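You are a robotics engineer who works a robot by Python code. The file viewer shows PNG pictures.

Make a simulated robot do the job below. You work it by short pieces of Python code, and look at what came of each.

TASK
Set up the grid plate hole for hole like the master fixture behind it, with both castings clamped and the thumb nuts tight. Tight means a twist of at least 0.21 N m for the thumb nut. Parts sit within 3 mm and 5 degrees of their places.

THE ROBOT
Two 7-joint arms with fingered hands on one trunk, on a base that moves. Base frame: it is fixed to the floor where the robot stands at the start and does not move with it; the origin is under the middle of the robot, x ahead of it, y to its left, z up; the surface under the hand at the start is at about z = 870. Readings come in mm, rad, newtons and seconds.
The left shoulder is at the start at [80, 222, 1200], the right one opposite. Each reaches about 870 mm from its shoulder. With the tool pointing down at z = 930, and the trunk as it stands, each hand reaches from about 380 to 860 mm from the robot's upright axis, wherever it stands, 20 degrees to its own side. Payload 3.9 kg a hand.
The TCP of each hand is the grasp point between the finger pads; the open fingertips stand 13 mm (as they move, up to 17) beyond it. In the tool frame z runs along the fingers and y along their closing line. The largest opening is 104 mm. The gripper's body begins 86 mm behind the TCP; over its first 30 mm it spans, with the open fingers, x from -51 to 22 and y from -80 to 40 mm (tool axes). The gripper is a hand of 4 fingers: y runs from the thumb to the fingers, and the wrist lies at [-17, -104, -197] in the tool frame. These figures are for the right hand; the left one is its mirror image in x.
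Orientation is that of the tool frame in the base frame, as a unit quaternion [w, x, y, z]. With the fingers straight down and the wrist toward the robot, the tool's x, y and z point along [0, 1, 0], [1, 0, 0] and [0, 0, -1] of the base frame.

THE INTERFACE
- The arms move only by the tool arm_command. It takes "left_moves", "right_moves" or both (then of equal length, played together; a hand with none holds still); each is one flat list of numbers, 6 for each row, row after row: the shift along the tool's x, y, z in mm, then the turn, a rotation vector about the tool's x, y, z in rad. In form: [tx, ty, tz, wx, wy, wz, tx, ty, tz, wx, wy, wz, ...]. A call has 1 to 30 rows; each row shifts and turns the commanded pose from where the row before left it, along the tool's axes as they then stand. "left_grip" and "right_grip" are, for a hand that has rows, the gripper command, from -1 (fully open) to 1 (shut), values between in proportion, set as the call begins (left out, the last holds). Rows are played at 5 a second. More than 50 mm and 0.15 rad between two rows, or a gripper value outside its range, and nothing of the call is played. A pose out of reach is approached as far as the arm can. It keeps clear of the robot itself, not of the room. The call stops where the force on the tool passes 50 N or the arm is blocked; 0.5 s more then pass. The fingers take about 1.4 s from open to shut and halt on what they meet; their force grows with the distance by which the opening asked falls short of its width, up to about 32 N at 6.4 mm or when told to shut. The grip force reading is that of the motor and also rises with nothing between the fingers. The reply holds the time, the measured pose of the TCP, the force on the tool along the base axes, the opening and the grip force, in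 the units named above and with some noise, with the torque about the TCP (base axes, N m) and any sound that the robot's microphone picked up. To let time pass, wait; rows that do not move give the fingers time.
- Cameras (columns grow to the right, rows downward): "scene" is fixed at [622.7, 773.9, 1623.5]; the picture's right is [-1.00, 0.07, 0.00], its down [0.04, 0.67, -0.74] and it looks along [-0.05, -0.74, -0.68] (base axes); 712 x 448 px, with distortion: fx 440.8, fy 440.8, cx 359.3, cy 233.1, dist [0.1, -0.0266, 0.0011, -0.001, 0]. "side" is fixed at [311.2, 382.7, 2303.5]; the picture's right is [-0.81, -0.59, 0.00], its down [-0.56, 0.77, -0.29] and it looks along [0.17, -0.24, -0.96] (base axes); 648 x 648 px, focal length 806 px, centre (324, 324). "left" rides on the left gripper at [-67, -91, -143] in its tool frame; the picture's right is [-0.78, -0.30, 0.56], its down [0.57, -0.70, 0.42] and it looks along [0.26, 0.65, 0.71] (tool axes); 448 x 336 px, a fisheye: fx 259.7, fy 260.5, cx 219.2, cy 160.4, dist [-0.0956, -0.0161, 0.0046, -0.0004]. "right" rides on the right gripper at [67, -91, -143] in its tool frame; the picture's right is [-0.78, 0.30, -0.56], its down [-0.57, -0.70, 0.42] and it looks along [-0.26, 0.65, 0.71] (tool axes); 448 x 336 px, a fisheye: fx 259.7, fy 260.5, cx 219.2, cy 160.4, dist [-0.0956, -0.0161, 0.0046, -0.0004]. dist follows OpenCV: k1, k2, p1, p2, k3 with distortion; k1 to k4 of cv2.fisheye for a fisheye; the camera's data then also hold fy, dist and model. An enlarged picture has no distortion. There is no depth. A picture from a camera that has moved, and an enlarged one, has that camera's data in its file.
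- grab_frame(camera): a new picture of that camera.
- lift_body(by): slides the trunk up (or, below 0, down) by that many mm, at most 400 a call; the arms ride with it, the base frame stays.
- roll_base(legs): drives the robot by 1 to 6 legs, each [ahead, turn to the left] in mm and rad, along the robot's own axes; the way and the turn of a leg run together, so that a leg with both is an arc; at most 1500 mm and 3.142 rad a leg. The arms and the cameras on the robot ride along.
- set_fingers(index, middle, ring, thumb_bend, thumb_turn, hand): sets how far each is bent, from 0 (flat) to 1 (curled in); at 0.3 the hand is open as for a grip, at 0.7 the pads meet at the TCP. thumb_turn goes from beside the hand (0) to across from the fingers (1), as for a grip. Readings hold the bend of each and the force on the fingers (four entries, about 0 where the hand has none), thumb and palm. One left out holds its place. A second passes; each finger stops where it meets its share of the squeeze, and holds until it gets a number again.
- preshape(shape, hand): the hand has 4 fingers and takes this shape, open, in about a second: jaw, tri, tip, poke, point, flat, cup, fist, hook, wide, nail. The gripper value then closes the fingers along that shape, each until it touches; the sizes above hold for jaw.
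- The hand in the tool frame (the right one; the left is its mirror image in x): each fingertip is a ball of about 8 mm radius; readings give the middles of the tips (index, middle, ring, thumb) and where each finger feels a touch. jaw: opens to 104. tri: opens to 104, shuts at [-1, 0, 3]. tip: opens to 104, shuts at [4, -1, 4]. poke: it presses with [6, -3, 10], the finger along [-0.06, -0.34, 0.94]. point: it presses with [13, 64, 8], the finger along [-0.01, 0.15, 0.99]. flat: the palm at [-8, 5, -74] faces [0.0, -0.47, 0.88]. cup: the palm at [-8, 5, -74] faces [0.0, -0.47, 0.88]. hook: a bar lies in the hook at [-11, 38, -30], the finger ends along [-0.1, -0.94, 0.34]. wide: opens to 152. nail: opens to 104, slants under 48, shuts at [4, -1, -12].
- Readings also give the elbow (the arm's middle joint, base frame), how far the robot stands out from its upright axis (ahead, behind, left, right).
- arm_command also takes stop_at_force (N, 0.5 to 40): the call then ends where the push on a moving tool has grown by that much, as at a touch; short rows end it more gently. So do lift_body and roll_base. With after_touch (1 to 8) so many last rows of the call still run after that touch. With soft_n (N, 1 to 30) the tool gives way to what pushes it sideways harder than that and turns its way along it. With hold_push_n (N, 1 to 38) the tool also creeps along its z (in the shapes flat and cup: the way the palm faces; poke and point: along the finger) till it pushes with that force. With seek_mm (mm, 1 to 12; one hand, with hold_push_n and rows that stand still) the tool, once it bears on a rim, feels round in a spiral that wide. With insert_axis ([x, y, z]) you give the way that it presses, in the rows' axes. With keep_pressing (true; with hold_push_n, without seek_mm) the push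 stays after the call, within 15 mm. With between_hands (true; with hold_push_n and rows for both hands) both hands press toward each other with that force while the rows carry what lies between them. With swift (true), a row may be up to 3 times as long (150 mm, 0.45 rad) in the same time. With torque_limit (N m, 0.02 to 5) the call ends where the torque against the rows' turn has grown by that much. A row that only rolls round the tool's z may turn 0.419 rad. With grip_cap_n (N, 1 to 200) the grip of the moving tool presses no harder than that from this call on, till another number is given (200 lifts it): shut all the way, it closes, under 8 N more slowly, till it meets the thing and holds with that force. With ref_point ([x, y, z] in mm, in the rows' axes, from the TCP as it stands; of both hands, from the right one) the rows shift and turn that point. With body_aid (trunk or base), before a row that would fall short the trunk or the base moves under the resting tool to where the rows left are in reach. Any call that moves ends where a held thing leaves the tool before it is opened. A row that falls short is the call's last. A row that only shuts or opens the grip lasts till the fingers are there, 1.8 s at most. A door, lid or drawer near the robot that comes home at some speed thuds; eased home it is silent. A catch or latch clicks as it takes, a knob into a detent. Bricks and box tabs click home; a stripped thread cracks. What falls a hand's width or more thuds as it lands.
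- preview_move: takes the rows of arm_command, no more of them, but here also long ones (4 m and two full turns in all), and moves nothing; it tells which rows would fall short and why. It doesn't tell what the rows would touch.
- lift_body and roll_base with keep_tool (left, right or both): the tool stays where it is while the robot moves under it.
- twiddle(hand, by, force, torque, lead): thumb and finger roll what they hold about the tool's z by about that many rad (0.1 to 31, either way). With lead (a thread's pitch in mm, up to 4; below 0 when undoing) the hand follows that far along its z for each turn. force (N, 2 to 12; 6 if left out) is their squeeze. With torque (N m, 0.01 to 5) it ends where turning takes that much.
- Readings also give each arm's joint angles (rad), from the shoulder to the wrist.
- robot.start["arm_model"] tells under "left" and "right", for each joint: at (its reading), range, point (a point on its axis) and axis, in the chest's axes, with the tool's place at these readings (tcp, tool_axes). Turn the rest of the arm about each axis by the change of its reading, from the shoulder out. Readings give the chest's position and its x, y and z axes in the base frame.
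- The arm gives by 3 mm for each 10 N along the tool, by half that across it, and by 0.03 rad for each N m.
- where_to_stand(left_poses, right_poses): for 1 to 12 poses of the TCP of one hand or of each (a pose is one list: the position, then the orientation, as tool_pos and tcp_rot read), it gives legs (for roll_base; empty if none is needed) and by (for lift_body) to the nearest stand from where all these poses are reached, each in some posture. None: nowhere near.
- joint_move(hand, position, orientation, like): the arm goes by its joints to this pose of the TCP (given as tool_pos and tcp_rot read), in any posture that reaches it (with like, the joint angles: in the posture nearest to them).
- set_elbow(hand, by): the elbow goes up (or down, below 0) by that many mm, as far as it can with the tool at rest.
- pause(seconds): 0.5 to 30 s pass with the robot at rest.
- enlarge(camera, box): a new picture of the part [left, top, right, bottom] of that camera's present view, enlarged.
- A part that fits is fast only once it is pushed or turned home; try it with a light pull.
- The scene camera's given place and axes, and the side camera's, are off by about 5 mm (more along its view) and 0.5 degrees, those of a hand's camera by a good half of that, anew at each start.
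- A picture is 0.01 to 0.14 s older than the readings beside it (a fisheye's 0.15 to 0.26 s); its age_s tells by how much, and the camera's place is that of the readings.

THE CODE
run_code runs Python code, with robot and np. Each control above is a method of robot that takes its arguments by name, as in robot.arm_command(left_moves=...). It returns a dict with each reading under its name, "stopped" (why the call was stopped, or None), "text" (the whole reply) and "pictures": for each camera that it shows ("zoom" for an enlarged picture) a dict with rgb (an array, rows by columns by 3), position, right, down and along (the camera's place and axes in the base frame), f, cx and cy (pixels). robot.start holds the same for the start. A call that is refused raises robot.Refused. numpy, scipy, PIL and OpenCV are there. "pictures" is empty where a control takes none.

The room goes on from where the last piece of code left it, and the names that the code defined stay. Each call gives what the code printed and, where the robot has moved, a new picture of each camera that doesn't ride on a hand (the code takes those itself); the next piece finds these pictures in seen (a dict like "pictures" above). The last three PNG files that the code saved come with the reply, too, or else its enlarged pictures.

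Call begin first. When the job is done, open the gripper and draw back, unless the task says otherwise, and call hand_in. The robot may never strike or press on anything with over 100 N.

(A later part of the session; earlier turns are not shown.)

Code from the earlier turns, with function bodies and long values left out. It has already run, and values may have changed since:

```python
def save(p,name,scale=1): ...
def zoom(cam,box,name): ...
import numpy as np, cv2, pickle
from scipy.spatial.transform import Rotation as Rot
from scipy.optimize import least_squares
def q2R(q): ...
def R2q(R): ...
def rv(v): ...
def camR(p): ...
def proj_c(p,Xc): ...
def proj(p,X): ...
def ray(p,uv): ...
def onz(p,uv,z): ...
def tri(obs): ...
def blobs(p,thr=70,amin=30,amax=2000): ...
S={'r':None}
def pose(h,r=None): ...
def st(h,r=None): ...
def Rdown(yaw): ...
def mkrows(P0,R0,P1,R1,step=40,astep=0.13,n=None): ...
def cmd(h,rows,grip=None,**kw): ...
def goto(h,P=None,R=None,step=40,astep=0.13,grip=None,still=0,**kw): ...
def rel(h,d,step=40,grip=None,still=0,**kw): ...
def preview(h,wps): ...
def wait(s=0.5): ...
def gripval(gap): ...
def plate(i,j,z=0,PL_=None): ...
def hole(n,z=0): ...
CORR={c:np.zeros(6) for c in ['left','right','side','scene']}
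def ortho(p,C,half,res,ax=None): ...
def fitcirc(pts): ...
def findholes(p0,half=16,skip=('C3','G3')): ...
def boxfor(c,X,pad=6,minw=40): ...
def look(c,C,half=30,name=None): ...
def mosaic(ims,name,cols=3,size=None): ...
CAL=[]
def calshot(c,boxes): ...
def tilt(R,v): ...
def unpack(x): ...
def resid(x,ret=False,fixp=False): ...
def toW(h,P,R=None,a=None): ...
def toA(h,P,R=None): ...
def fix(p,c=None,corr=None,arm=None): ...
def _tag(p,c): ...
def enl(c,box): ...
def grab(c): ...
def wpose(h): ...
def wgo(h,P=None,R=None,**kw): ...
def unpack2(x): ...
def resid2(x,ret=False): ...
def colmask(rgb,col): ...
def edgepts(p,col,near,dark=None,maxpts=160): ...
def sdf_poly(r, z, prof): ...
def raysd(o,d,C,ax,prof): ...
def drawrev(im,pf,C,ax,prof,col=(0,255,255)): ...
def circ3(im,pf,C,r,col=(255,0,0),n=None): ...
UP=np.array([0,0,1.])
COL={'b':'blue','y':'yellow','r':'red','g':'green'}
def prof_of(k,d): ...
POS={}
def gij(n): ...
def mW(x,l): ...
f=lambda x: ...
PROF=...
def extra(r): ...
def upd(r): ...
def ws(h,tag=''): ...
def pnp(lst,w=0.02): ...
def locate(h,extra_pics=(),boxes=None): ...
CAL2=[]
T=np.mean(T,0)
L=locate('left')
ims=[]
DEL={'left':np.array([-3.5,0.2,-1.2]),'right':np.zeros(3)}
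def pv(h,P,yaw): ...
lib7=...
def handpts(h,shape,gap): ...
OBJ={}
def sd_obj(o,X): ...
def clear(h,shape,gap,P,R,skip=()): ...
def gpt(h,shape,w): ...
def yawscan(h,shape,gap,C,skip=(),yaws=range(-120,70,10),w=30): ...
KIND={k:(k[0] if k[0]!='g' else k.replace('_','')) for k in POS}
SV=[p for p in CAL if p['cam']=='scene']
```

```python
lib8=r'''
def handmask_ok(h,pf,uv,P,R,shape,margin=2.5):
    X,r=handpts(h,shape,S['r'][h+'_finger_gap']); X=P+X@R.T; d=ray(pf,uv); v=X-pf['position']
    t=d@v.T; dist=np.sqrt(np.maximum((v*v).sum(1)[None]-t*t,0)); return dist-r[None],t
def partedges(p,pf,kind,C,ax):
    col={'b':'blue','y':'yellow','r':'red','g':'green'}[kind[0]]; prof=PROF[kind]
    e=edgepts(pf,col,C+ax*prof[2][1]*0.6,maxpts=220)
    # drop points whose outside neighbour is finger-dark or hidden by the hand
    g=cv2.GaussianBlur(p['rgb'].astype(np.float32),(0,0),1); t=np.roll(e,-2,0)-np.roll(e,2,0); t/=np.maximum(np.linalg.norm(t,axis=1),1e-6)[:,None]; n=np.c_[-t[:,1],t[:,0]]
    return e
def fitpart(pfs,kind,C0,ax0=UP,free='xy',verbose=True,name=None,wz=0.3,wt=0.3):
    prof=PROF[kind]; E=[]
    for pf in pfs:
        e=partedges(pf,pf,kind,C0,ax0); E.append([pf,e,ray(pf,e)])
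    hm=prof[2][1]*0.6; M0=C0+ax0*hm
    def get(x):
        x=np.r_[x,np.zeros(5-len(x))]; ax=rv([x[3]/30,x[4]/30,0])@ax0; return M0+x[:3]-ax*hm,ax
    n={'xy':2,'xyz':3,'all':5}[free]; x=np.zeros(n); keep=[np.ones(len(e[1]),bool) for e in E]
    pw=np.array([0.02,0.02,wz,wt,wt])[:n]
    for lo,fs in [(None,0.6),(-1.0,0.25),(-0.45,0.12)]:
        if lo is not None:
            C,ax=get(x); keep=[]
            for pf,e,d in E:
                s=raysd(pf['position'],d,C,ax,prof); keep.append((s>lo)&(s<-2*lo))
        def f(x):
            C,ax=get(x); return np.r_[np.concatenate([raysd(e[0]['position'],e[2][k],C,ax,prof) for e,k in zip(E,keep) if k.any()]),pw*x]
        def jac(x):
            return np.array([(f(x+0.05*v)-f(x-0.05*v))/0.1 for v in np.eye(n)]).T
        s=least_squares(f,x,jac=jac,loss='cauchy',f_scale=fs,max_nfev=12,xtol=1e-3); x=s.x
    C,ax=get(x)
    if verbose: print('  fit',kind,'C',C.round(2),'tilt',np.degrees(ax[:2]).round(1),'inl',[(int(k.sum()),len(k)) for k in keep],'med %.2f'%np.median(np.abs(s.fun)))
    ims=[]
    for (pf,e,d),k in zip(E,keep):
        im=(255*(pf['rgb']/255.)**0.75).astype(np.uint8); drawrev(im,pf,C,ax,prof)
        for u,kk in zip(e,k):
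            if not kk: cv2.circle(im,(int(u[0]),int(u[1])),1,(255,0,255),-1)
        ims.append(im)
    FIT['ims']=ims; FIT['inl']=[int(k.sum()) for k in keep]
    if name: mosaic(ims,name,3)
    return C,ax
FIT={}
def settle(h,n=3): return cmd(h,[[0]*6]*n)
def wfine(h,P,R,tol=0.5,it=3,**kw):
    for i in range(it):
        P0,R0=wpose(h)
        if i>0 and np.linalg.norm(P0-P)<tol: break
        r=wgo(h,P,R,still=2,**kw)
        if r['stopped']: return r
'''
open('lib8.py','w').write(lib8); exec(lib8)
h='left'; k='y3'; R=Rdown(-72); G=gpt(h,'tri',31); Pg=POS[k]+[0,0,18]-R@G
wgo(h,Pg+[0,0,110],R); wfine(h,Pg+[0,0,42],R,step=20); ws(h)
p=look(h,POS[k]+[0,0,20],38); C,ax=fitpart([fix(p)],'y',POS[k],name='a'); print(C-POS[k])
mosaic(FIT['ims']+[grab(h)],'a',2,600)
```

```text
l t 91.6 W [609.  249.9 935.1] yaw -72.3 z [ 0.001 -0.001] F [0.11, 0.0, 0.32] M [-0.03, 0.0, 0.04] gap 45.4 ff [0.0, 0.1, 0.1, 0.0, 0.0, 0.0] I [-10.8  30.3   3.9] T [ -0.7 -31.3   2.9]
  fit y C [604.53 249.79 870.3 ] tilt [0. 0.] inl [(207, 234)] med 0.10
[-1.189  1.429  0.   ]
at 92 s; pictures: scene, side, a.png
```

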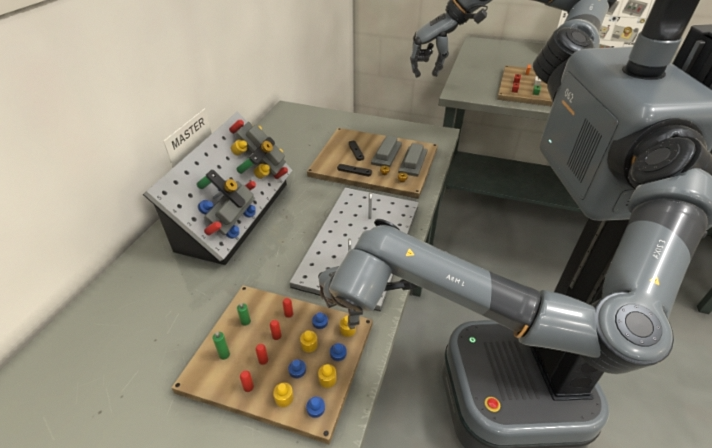

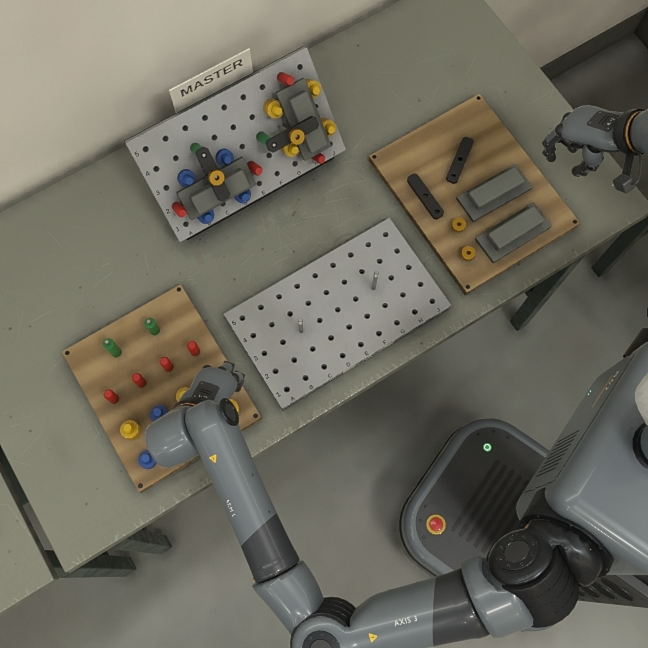

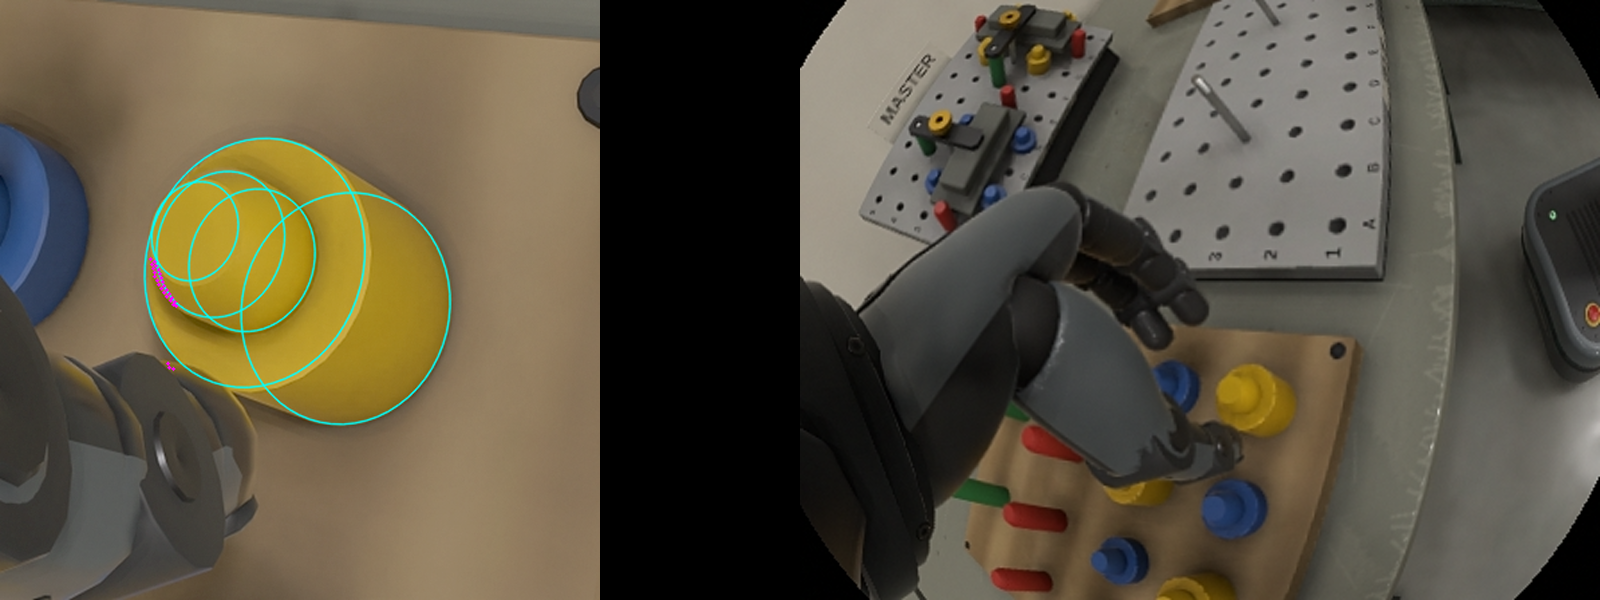

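```python
Pg=C+[0,0,18]-R@G
r=wgo(h,Pg,R,step=5,stop_at_force=4); settle(h); ws(h)
p=look(h,POS[k]+[0,0,20],38); C,ax=fitpart([fix(p)],'y',C); I0=FIT['ims']
Pg=C+[0,0,18]-R@G; print('err',Pg-wpose(h)[0]); wfine(h,Pg,R); ws(h)
r=cmd(h,[[0]*6]*3,grip=1,grip_cap_n=12); ws(h); settle(h); ws(h); print(S['r']['left_fingertips'],S['r']['left_grip_force'])
p=look(h,POS[k]+[0,0,20],38); C2,ax=fitpart([fix(p)],'y',C,free='all'); P,Rn=wpose(h); print('in tool',Rn.T@(C2+ax*18-P),G)
mosaic(I0+FIT['ims']+[look('scene',C+[0,0,25],60)],'a',3,500)
```

```text
l t 94.6 W [609.4 247.7 888.5] yaw -72.3 z [ 0.001 -0.001] F [0.33, -0.16, -0.21] M [0.03, -0.01, 0.0] gap 45.4 ff [0.0, 0.0, 0.0, 0.1, 0.1, 0.0] I [-10.8  30.3   3.9] T [ -0.7 -31.3   2.9]
  fit y C [604.49 250.29 870.3 ] tilt [0. 0.] inl [(157, 231)] med 0.07
err [-1.7    2.464  1.973]
 l t 96.9 W [606.8 249.7 889.7] yaw -72.2 z [0.001 0.001] F [0.13, -0.31, 0.14] M [0.0, -0.02, -0.01] gap 45.4 ff [0.0, 0.0, 0.0, 0.0, 0.1, 0.1] I [-10.8  30.3   3.9] T [ -0.7 -31.3   2.9]
 l t 98.9 W [606.9 249.6 889.8] yaw -72.2 z [0.001 0.001] F [0.11, -0.26, -0.01] M [-0.01, -0.03, -0.01] gap 22.7 ff [4.8, 3.7, 0.0, 0.1, 7.6, 0.0] I [-9.  20.2  4.1] T [  0.1 -21.7   3.7]
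 l t 99.6 W [606.9 249.6 889.7] yaw -72.2 z [0.001 0.001] F [-0.1, -0.24, 0.04] M [0.0, -0.04, 0.0] gap 22.7 ff [4.7, 3.7, 0.0, 0.0, 7.6, 0.1] I [-9.  20.2  4.1] T [  0.1 -21.7   3.7]
[[-9.0, 20.2, 4.1], [10.7, 18.4, 4.9], [29.8, -5.1, -64.0], [0.1, -21.7, 3.7]] 8.8
  fit y C [605.52 249.09 867.84] tilt [ 0.1 -0.8] inl [(157, 238)] med 0.05
in tool [-1.507  0.331  3.892] [-3.  -1.1  2.2]
at 100 s; pictures: scene, side
```

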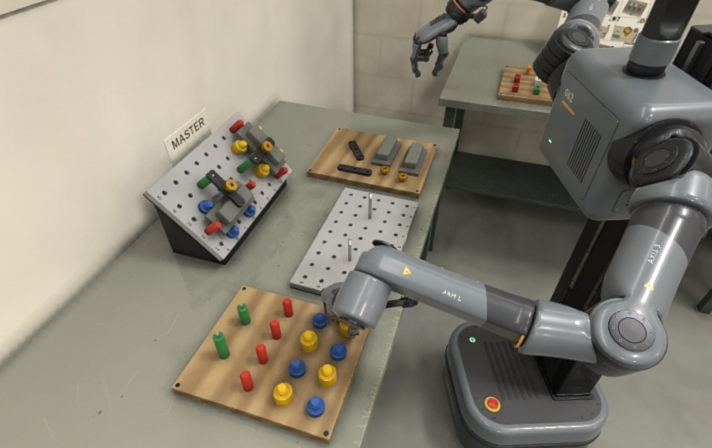

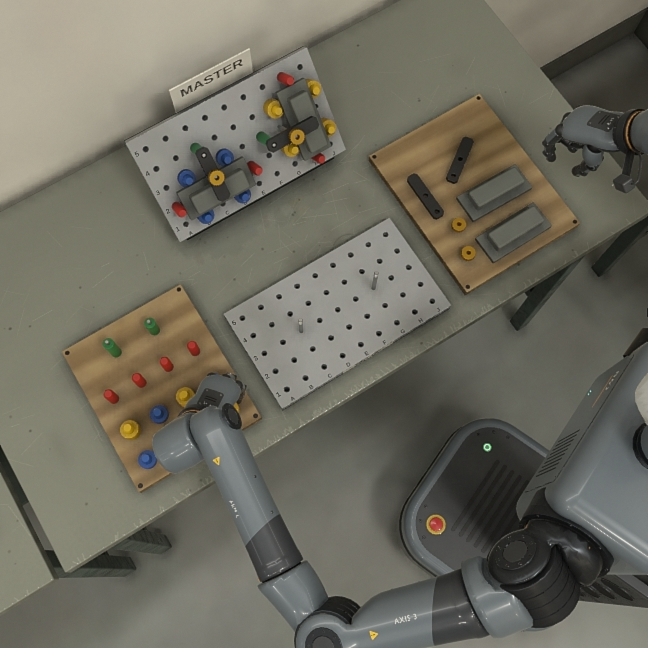

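```python
for i in range(3):
    r=rel(h,[0,0,7],step=2.5,stop_at_force=8); ws(h)
    if r['stopped']: break
if not r['stopped']:
    rel(h,[0,0,75],step=15,still=3); ws(h); P,Rn=wpose(h)
    p=look(h,P+Rn@[-2,0,4],38); C2,ax=fitpart([fix(p)],'y',P+Rn@[-2,0,4]-18*UP,free='all'); print('in tool',Rn.T@(C2+ax*18-P),Rn.T@ax)
    mosaic(FIT['ims']+[look('scene',P-[0,0,15],50),look('side',POS[k],40)],'a',2,500)
```

```text
l t 100.9 W [606.7 250.6 896.2] yaw -72.2 z [-0.001  0.001] F [-0.5, 0.0, -2.3] M [0.0, 0.01, -0.02] gap 22.8 ff [5.4, 3.9, 0.1, 0.1, 8.6, 0.0] I [-9.  20.2  4.1] T [  0.1 -21.7   3.7]
 l t 101.8 W [608.2 251.3 905.2] yaw -72.2 z [0.001 0.001] F [-1.2, 0.6, -1.8] M [-0.02, 0.02, -0.03] gap 22.5 ff [6.4, 5.3, 0.0, 0.1, 10.7, 0.0] I [-7.6 19.2  3.9] T [  0.1 -21.7   3.7]
 l t 102.9 W [608.2 250.7 910.4] yaw -72.2 z [0.001 0.001] F [0.6, 0.4, -1.6] M [0.0, 0.02, 0.02] gap 22.5 ff [6.4, 5.3, 0.1, 0.0, 10.6, 0.0] I [-7.6 19.2  3.9] T [  0.1 -21.7   3.7]
 l t 104.6 W [606.4 250.9 986. ] yaw -72.2 z [0.001 0.001] F [-0.09, -0.3, -1.71] M [0.01, 0.0, -0.04] gap 22.5 ff [6.4, 5.5, 0.0, 0.1, 10.8, 0.0] I [-7.6 19.2  3.9] T [  0.1 -21.7   3.7]
  fit y C [604.78 250.31 964.84] tilt [-0.9 -1.3] inl [(126, 239)] med 0.05
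in tool [-2.101  0.36   3.197] [-0.021  0.016 -1.   ]
at 105 s; pictures: scene, side, a.png
```

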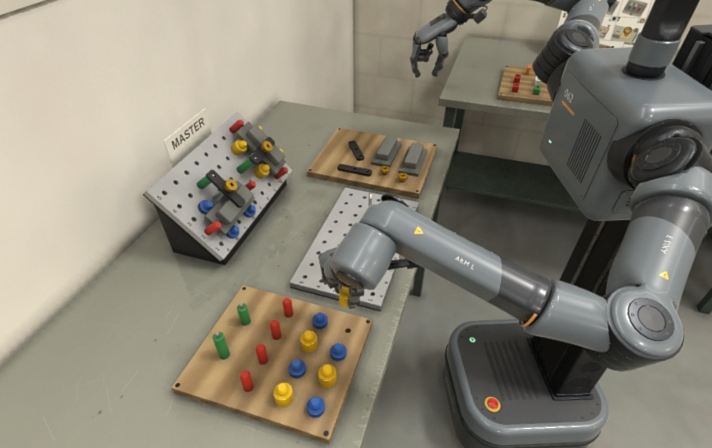

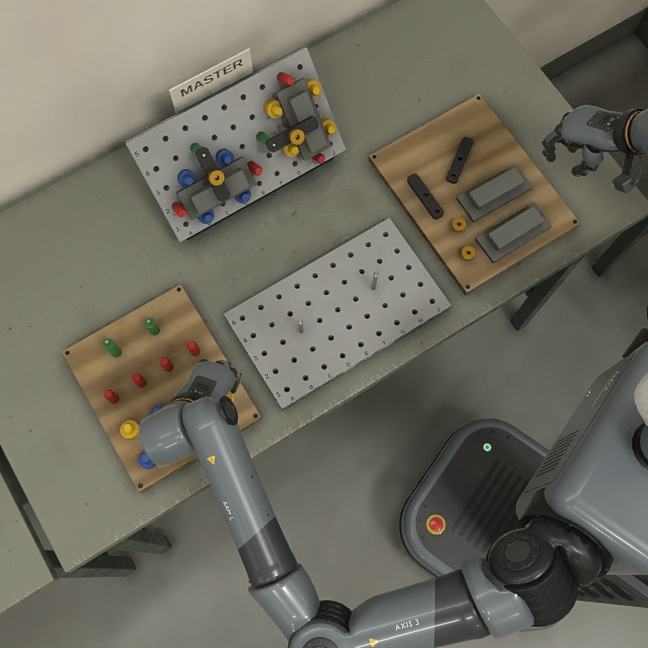

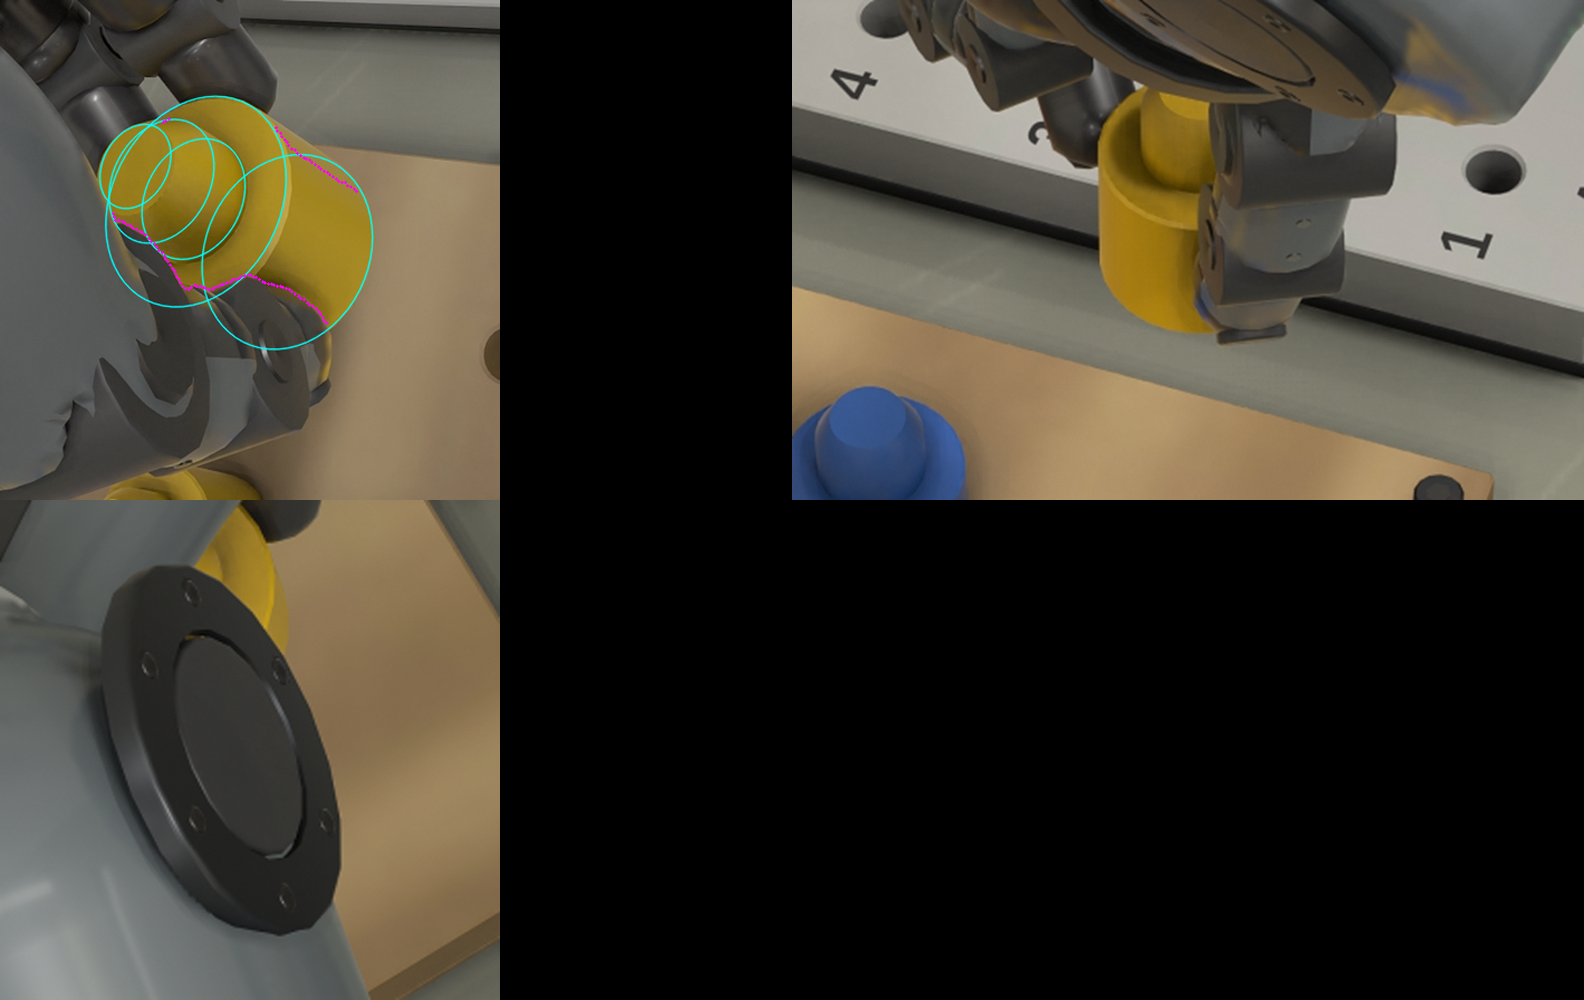

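```python
PROF['y']=[(0,0),(15.5,0),(15.5,26),(9,26),(9,34),(6,40),(0,40)]; PROF['b']=[(0,0),(15.5,0),(15.5,12),(9,12),(9,20),(6,26),(0,26)]
C2,ax=fitpart([fix(p)],'y',C2,free='all'); HELD=dict(c=Rn.T@(C2-P),ax=Rn.T@ax,kind='y'); print(HELD)
n='J2'; R=Rdown(-60)
wgo(h,np.r_[P[:2],1020]); wgo(h,np.r_[(hole(n)-R@HELD['c'])[:2],1020],R,step=30); wfine(h,hole(n,24)-R@HELD['c'],R,step=20); ws(h); print(S['r']['left_elbow'])
def measure_held(h,views=('scene',),free='all'):
    P,Rn=wpose(h); kind=HELD['kind']; hm=PROF[kind][2][1]*0.6
    p=look(h,P+Rn@(HELD['c']+HELD['ax']*hm),max(36,hm*1.3)); L=locate(h,[p]); C0=L['P']+L['R']@HELD['c']; ax0=L['R']@HELD['ax']
    pfs=[L['app'](p)]
    for c in views:
        q=fix(look(c,C0+ax0*hm,max(45,hm*1.7))); v=colmask(q['rgb'],COL[kind[0]])>0; uv=proj(q,C0+ax0*hm)[0].astype(int)
        if v[max(0,uv[1]-70):uv[1]+70,max(0,uv[0]-70):uv[0]+70].sum()>1500: pfs.append(q)
    C,ax=fitpart(pfs,kind,C0,ax0,free=free); L['C']=C; L['ax']=ax; L['c']=L['R'].T@(C-L['P']); L['a']=L['R'].T@ax; L['pfs']=pfs
    print('  in tool',L['c'],L['a']); return L
L=measure_held(h); print(L['C']-hole(n)); 
mosaic(FIT['ims']+[grab(h)],'a',2,500)
```

```text
fit y C [603.79 251.01 966.76] tilt [-1.8 -0.6] inl [(127, 239)] med 0.05
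{'c': array([-2.449, -0.89 , 19.265]), 'ax': array([-0.032, -0.001, -0.999]), 'kind': 'y'}
 l t 112.5 W [ 465.2 -154.5  913.3] yaw -60.2 z [0.001 0.   ] F [-0.12, -0.59, -1.87] M [0.0, 0.0, -0.02] gap 22.1 ff [7.5, 5.9, 0.0, 0.0, 11.5, 0.1] I [-7.6 19.2  3.9] T [  0.1 -21.7   3.7]
[336.8, 280.1, 1065.4]
  locate n 1 rms 0.009 dTCP [-0.969 -1.239 -0.194] drot [-0.103  0.089 -0.052]
  fit y C [ 465.49 -154.57  890.36] tilt [ 0.6 -2.2] inl [(117, 228), (84, 244)] med 0.16
  in tool [ 1.731 -0.453 22.731] [-0.011  0.041 -0.999]
[ 1.164 -0.78  20.08 ]
at 112 s; pictures: scene, side, a.png
```

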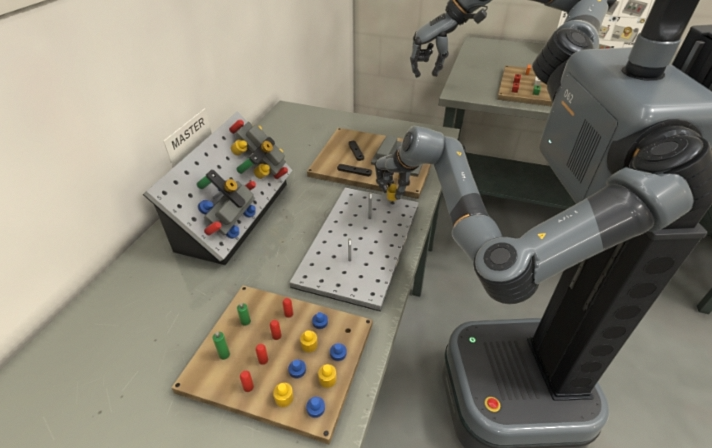

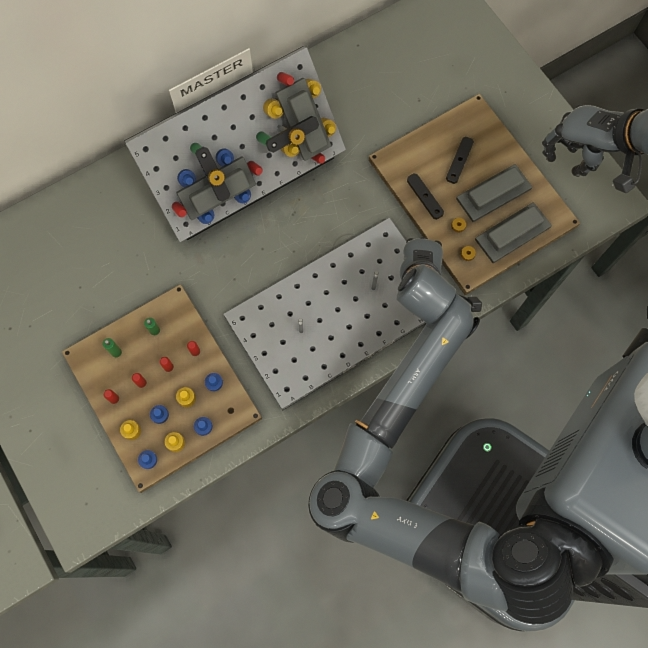

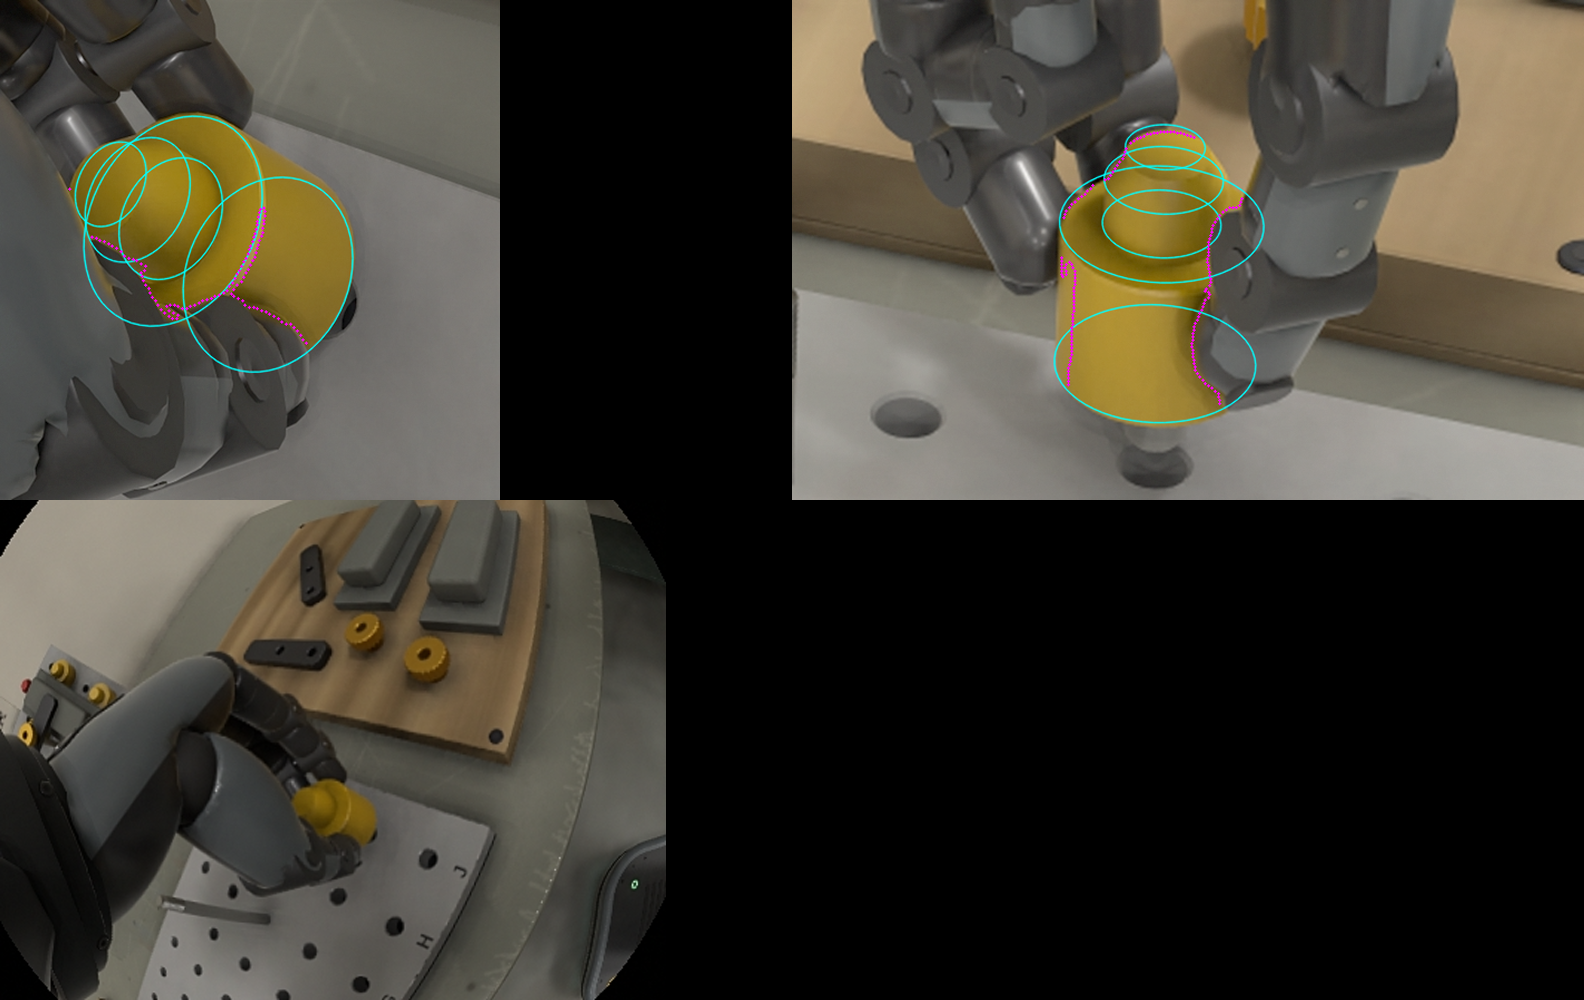

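```python
lib9=r'''
FISH={}
def fishnow(h):
    return fix(grab(h))
def autoboxes(h,nb=3,sz=125):
    pf=fishnow(h); X=np.array([plate(i,j) for i in range(9) for j in range(5) if 'ABCDEFGHJ'[i]+str(j+1) not in USED]); v=X-pf['position']; D=np.linalg.norm(v,axis=1)
    ok=(v@pf['along'])/D>0.55; X=X[ok]; D=D[ok]; uv=proj(pf,X); u=uv[:,0] if h=='left' else 440-uv[:,0]
    poly=np.array([[0,150],[140,100],[160,105],[235,160],[250,235],[230,265],[130,270],[100,336],[0,336]],np.float32)
    ok=np.array([cv2.pointPolygonTest(poly,(float(a),float(b)),False)<0 for a,b in zip(u,uv[:,1])])&(uv[:,0]>8)&(uv[:,0]<440)&(uv[:,1]>8)&(uv[:,1]<328)
    uv=uv[ok]; w=(200/D[ok])**2; out=[]
    for it in range(nb):
        if len(uv)==0: break
        best=None
        for x0 in range(0,448-sz+1,17):
            for y0 in range(0,336-sz+1,15):
                m=(uv[:,0]>x0+9)&(uv[:,0]<x0+sz-9)&(uv[:,1]>y0+9)&(uv[:,1]<y0+sz-9); sc=w[m].sum()
                if best is None or sc>best[0]: best=(sc,[x0,y0,x0+sz,y0+sz],m)
        if best[0]==0: break
        out.append(best[1]); uv=uv[~best[2]]; w=w[~best[2]]
    return out
USED={'C3','G3'}
_locate=locate
def locate(h,extra_pics=(),boxes=None): return _locate(h,extra_pics,boxes or autoboxes(h))
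def colmask(rgb,col):
    f=cv2.GaussianBlur(rgb.astype(np.float32),(0,0),0.7); r,g,b=f[...,0],f[...,1],f[...,2]; s=r+g+b+12
    if col=='blue': v=(b-r)/s-0.11
    if col=='yellow': v=np.minimum(((r+g)/2-b)/s-0.23,(g-b)/s-0.19)
    if col=='red': v=(r-g)/s-0.21
    if col=='green': v=(g-r)/s-0.075
    return v
'''
open('lib9.py','w').write(lib9); exec(lib9)
L=measure_held(h); print(L['C']-hole(n)); I0=FIT['ims']
C,ax=fitpart(L['pfs'][:1],'y',L['C'],L['ax'],free='all')
mosaic(I0,'a',2,550)
```

```text
locate n 9 rms 0.059 dTCP [-0.202 -2.018 -3.312] drot [ 0.357  0.072 -0.072]
  fit y C [ 464.78 -155.32  889.38] tilt [ 1.  -1.4] inl [(147, 232), (167, 235)] med 0.10
  in tool [ 0.372 -1.072 20.6  ] [ 0.005  0.025 -1.   ]
[ 0.452 -1.527 19.104]
  fit y C [ 464.94 -155.4   889.33] tilt [ 0.7 -1.5] inl [(148, 232)] med 0.06
at 112 s; pictures: a.png
```

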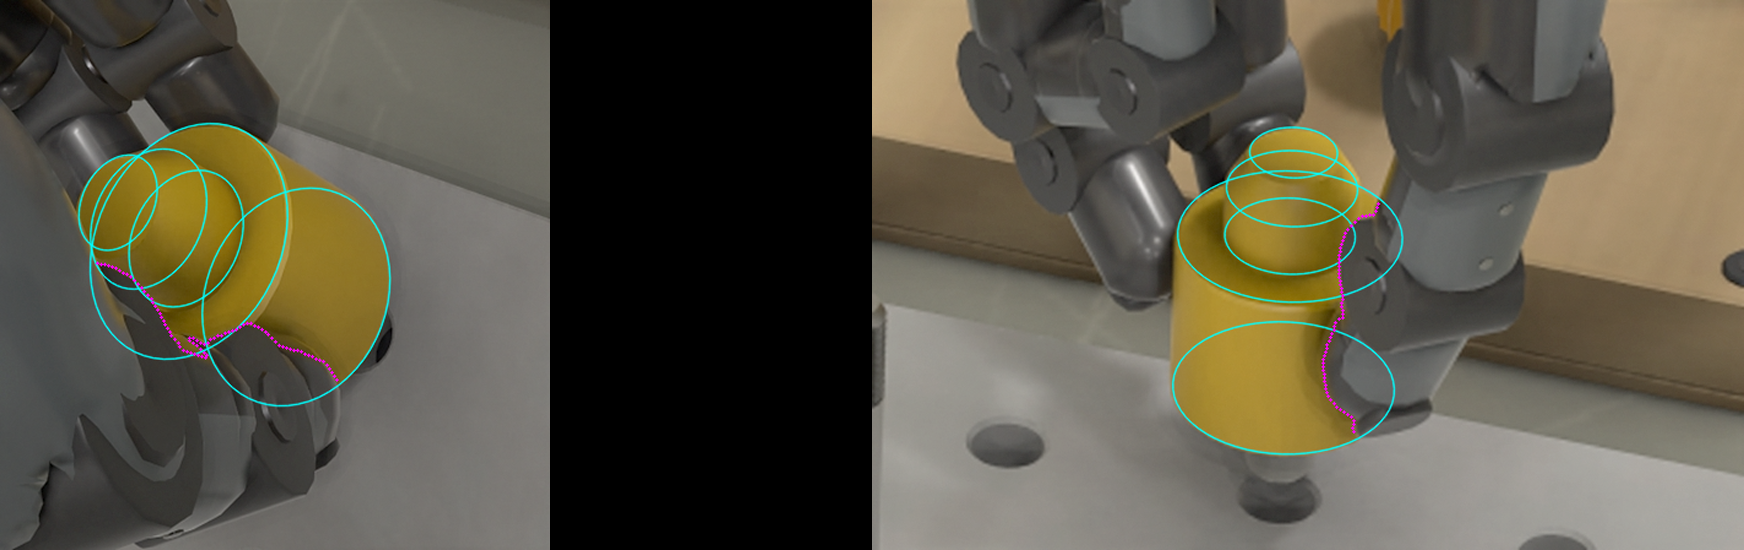

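```python
def correct(h,L,target,fixtilt=True,maxtilt=12):
    # move so that the part's base centre goes to target with its axis upright
    w=np.cross(L['ax'],UP) if fixtilt else np.zeros(3)
    Q=rv(w); Pn=target+Q@(L['P']-L['C']); P0,R0=wpose(h)
    return wgo(h,P0+(Pn-L['P']),Q@R0,step=3,astep=0.02,still=3)
HELD.update(c=L['c'],ax=L['a'])
correct(h,L,hole(n,17)); ws(h); L=measure_held(h); print(L['C']-hole(n))
mosaic(FIT['ims'],'a',2,550)
```

```text
l t 113.6 W [ 466.4 -150.9  911.2] yaw -60.2 z [ 0.017 -0.031] F [0.42, -0.3, -2.29] M [0.0, -0.02, -0.02] gap 22.1 ff [7.5, 5.9, 0.0, 0.1, 11.7, 0.0] I [-7.6 19.2  3.9] T [  0.1 -21.7   3.7]
  locate n 18 rms 0.052 dTCP [ 1.191 -0.169 -2.215] drot [0.28  0.234 0.036]
  fit y C [ 464.1  -153.1   887.68] tilt [0.3 0.1] inl [(150, 237), (154, 226)] med 0.08
  in tool [-4.011 -0.552 21.258] [ 0.003  0.03  -1.   ]
[-0.222  0.698 17.406]
at 114 s; pictures: scene, side, a.png
```

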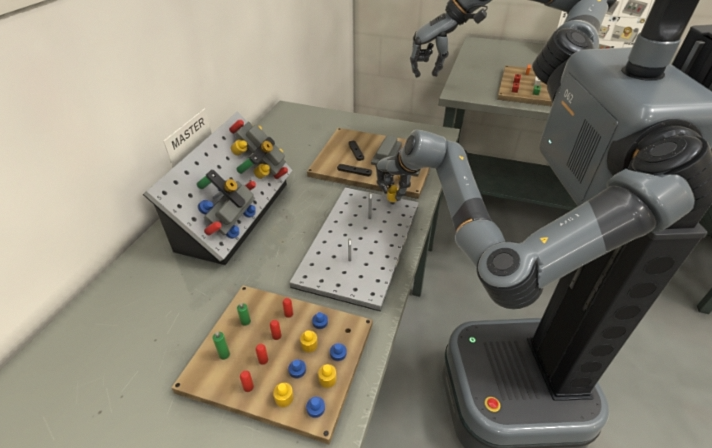

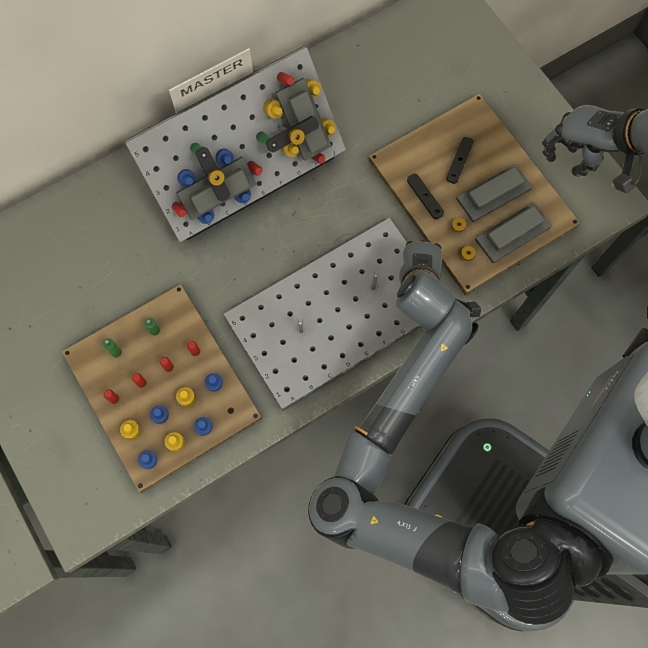

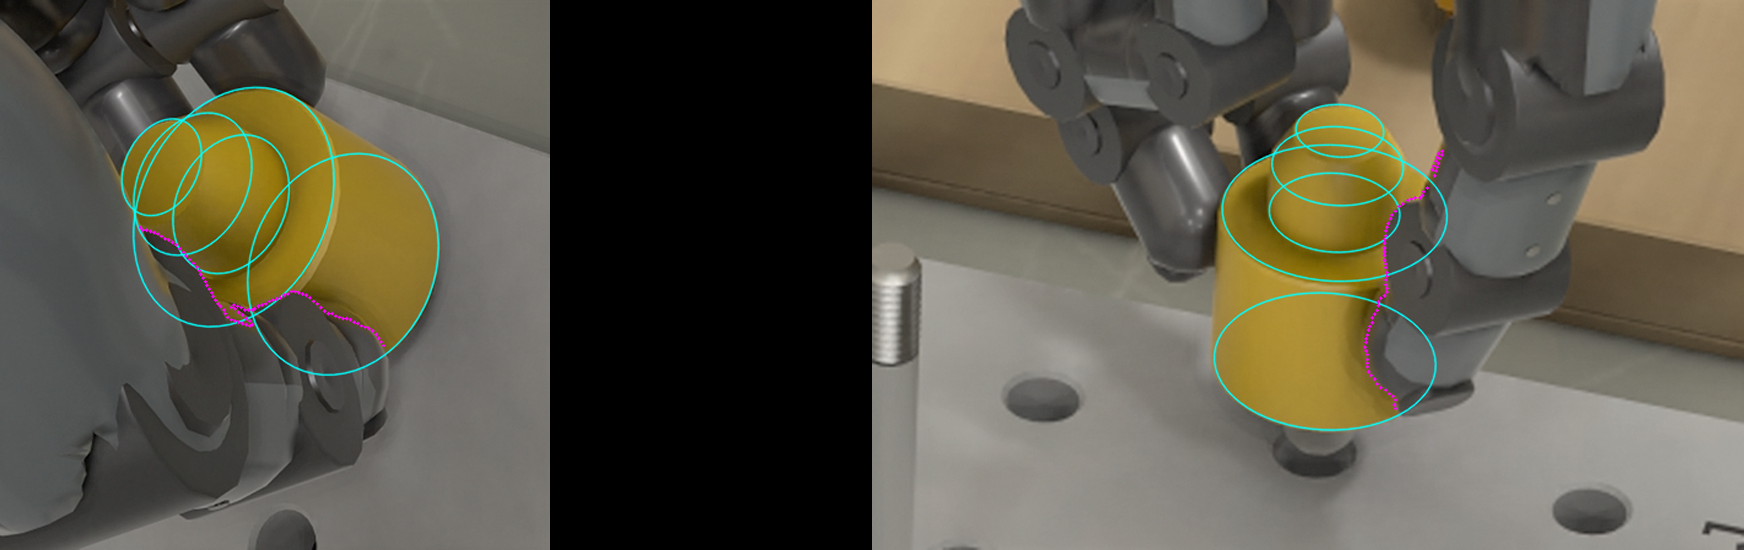

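```python
for lst in CAL2[-6:]:
    for p,o in lst:
        P,Rn=p['tool']; print(P,Rn.T@(p['position']-P),Rot.from_matrix(Rn.T@camR(p)).as_rotvec())
    print()
for i in range(3): wait(0.5); ws(h); p=grab(h); P,Rn=p['tool']; print(P,Rn.T@(p['position']-P))
```

```text
[667.8  81.8 902.5] [ -67.182  -90.471 -142.692] [-0.63  -0.822 -2.441]
[667.8  81.8 902.5] [ -67.182  -90.471 -142.692] [-0.63  -0.822 -2.441]
[667.8  81.8 902.5] [ -67.182  -90.471 -142.692] [-0.63  -0.822 -2.441]

[666.8  83.7 882.3] [ -66.812  -88.379 -142.961] [-0.628 -0.819 -2.441]
[666.8  83.7 882.3] [ -66.812  -88.379 -142.961] [-0.628 -0.819 -2.441]
[666.8  83.7 882.3] [ -66.812  -88.379 -142.961] [-0.628 -0.819 -2.441]

[667.6  83.1 891.8] [ -68.296  -89.128 -143.086] [-0.631 -0.822 -2.44 ]
[667.6  83.1 891.8] [ -68.296  -89.128 -143.086] [-0.631 -0.822 -2.44 ]
[667.6  83.1 891.8] [ -68.296  -89.128 -143.086] [-0.631 -0.822 -2.44 ]

[ 464.  -156.   911.5] [ -63.82   -90.069 -143.402] [-0.626 -0.823 -2.44 ]
[ 464.  -156.   911.5] [ -63.82   -90.069 -143.402] [-0.626 -0.823 -2.44 ]
[ 464.  -156.   911.5] [ -63.82   -90.069 -143.402] [-0.626 -0.823 -2.44 ]
[ 464.  -156.   911.5] [ -63.82   -90.069 -143.402] [-0.626 -0.823 -2.44 ]

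[ 464.  -156.   911.5] [ -63.82   -90.069 -143.402] [-0.626 -0.823 -2.44 ]
[ 464.  -156.   911.5] [ -63.82   -90.069 -143.402] [-0.626 -0.823 -2.44 ]
[ 464.  -156.   911.5] [ -63.82   -90.069 -143.402] [-0.626 -0.823 -2.44 ]

[ 465.2 -152.3  909.4] [ -68.406  -89.288 -142.769] [-0.626 -0.82  -2.439]
[ 465.2 -152.3  909.4] [ -68.406  -89.288 -142.769] [-0.626 -0.82  -2.439]
[ 465.2 -152.3  909.4] [ -68.406  -89.288 -142.769] [-0.626 -0.82  -2.439]

 l t 114.1 W [ 466.4 -151.   911.3] yaw -60.2 z [ 0.017 -0.031] F [0.34, -0.14, -1.94] M [-0.01, -0.01, 0.02] gap 22.1 ff [7.4, 6.0, 0.0, 0.0, 11.7, 0.1] I [-7.6 19.2  3.9] T [  0.1 -21.7   3.7]
[ 465.2 -152.4  909.5] [ -68.406  -89.288 -142.769]
 l t 114.6 W [ 466.4 -151.   911.3] yaw -60.2 z [ 0.017 -0.031] F [0.04, 0.19, -1.43] M [0.0, -0.01, -0.03] gap 22.1 ff [7.4, 6.0, 0.0, 0.0, 11.6, 0.0] I [-7.6 19.2  3.9] T [  0.1 -21.7   3.7]
[ 465.2 -152.4  909.5] [ -68.405  -89.284 -142.869]
 l t 115.1 W [ 466.4 -150.9  911.3] yaw -60.2 z [ 0.017 -0.031] F [0.11, -0.18, -1.47] M [0.02, 0.03, 0.01] gap 22.1 ff [7.6, 6.0, 0.0, 0.1, 11.7, 0.0] I [-7.6 19.2  3.9] T [  0.1 -21.7   3.7]
[ 465.2 -152.3  909.5] [ -68.406  -89.288 -142.769]
at 115 s; pictures: scene, side
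```

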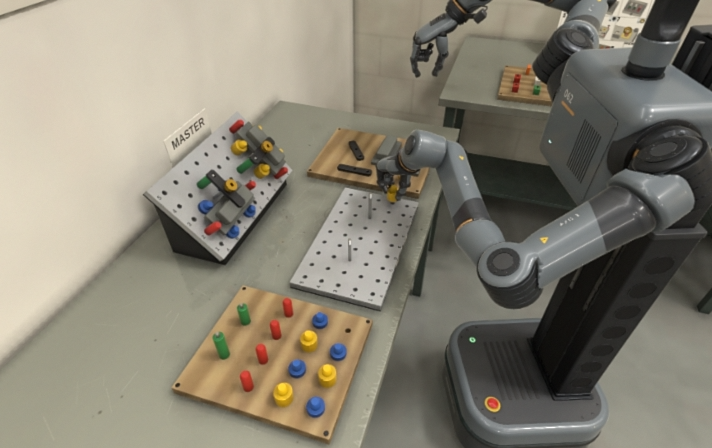

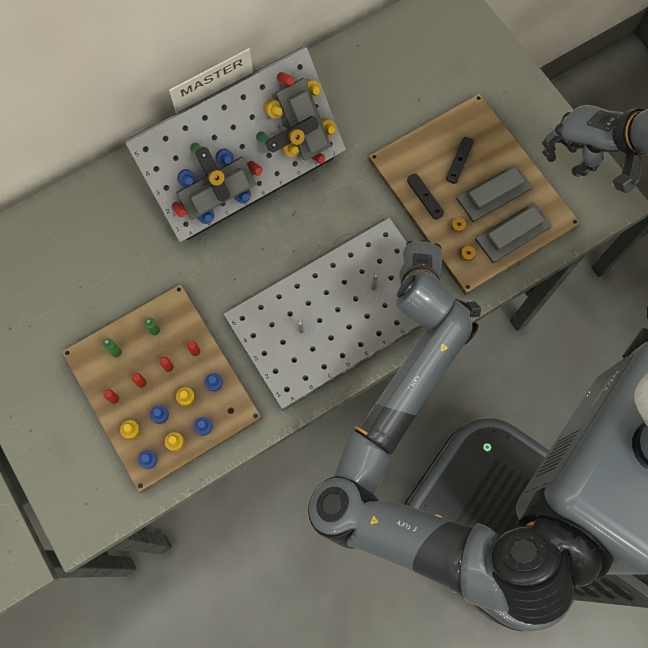

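```python
RN={c:Rot.from_matrix([p['tool'][1].T@camR(p) for p in CAL if p['cam']==c]).mean().as_matrix() for c in ['left','right']}
OFF={c:np.mean([p['tool'][1].T@(p['position']-p['tool'][0]) for p in CAL if p['cam']==c],0) for c in ['left','right']}
print(OFF,{c:np.std([p['tool'][1].T@(p['position']-p['tool'][0]) for p in CAL if p['cam']==c],0) for c in ['left','right']})
OFF={'left':np.array([-67.,-91,-143]),'right':np.array([67.,-91,-143])}
lib10=r'''
def camtool(pf):
    c=pf['cam']; R=camR(pf)@(RN[c]@rv(CORR[c][3:])).T; return pf['position']-R@(OFF[c]+RN[c]@CORR[c][:3]),R
def locate(h,extra_pics=(),boxes=None):
    ps=[enl(h,b) for b in (boxes or autoboxes(h))]+list(extra_pics)
    lst=[(p,[a for a in findholes(p,10,skip=USED) if np.linalg.norm(a[4])<6]) for p in ps]
    n=sum(len(o) for p,o in lst)
    if n<1:
        print('no holes'); app=fix; e=0; x=np.zeros(6)
    else: x,e,app=pnp(lst)
    P,R=camtool(app(ps[0])); P0,R0=camtool(fix(ps[0]))
    print('  locate n',n,'rms %.3f'%e,'dTCP',(P-P0).round(1),'drot',np.degrees(x[3:]).round(2))
    CAL2.append(lst)
    return dict(app=app,P=P,R=R,dP=P-P0,ps=ps,n=n)
def wrel(h,d,Q=None,**kw):
    P0,R0=wpose(h); return wgo(h,P0+np.array(d,float),R0 if Q is None else Q@R0,**kw)
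'''
open('lib10.py','w').write(lib10); exec(lib10)
DEL['left']=np.array([-3.1,-0.4,-1.1])
e=hole(n)-L['C']; wrel(h,[e[0]*0.8,e[1]*0.8,-1],still=1)
r=wrel(h,[0,0,-19],step=1.2,stop_at_force=4); ws(h); settle(h); ws(h)
L=measure_held(h); print(L['C']-hole(n)); mosaic(FIT['ims'],'a',2,550)
```

```text
{'left': array([ -67.962,  -90.137, -143.03 ]), 'right': array([  67.02 ,  -90.548, -143.608])} {'left': array([0.768, 0.775, 0.673]), 'right': array([0.936, 0.704, 0.588])}
  >> stopped in row 16 (left hand): the force on the tool changed by as much as was asked; the commanded pose now lies on the row's line, as far along as the tool got
STOPPED stopped in row 16 (left hand): the force on the tool changed by as much as was asked; the commanded pose now lies on the row's line, as far along as the tool got
 l t 119.5 W [ 465.7 -153.1  893.3] yaw -60.2 z [ 0.014 -0.027] F [-1.1, 1.5, -1.2] M [0.03, 0.02, 0.0] gap 22.4 ff [7.3, 5.8, 0.0, 0.0, 12.1, 0.1] I [-7.6 19.2  3.9] T [  0.1 -21.7   3.7]
 l t 120.1 W [ 465.9 -153.5  893.1] yaw -60.2 z [ 0.014 -0.027] F [-1.88, 1.86, -0.22] M [0.08, 0.04, -0.01] gap 22.4 ff [6.8, 5.1, 0.1, 0.0, 13.1, 0.1] I [-7.6 19.2  3.9] T [  0.1 -21.7   3.7]
  locate n 13 rms 0.047 dTCP [ 0.4 -1.7 -2. ] drot [ 0.25  0.18 -0.01]
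  fit y C [ 464.57 -153.87  871.04] tilt [ 0.3 -2. ] inl [(147, 239), (151, 221)] med 0.12
  in tool [-2.076 -3.698 20.476] [-0.015  0.059 -0.998]
[ 0.243 -0.077  0.766]
at 120 s; pictures: scene, side, a.png
```

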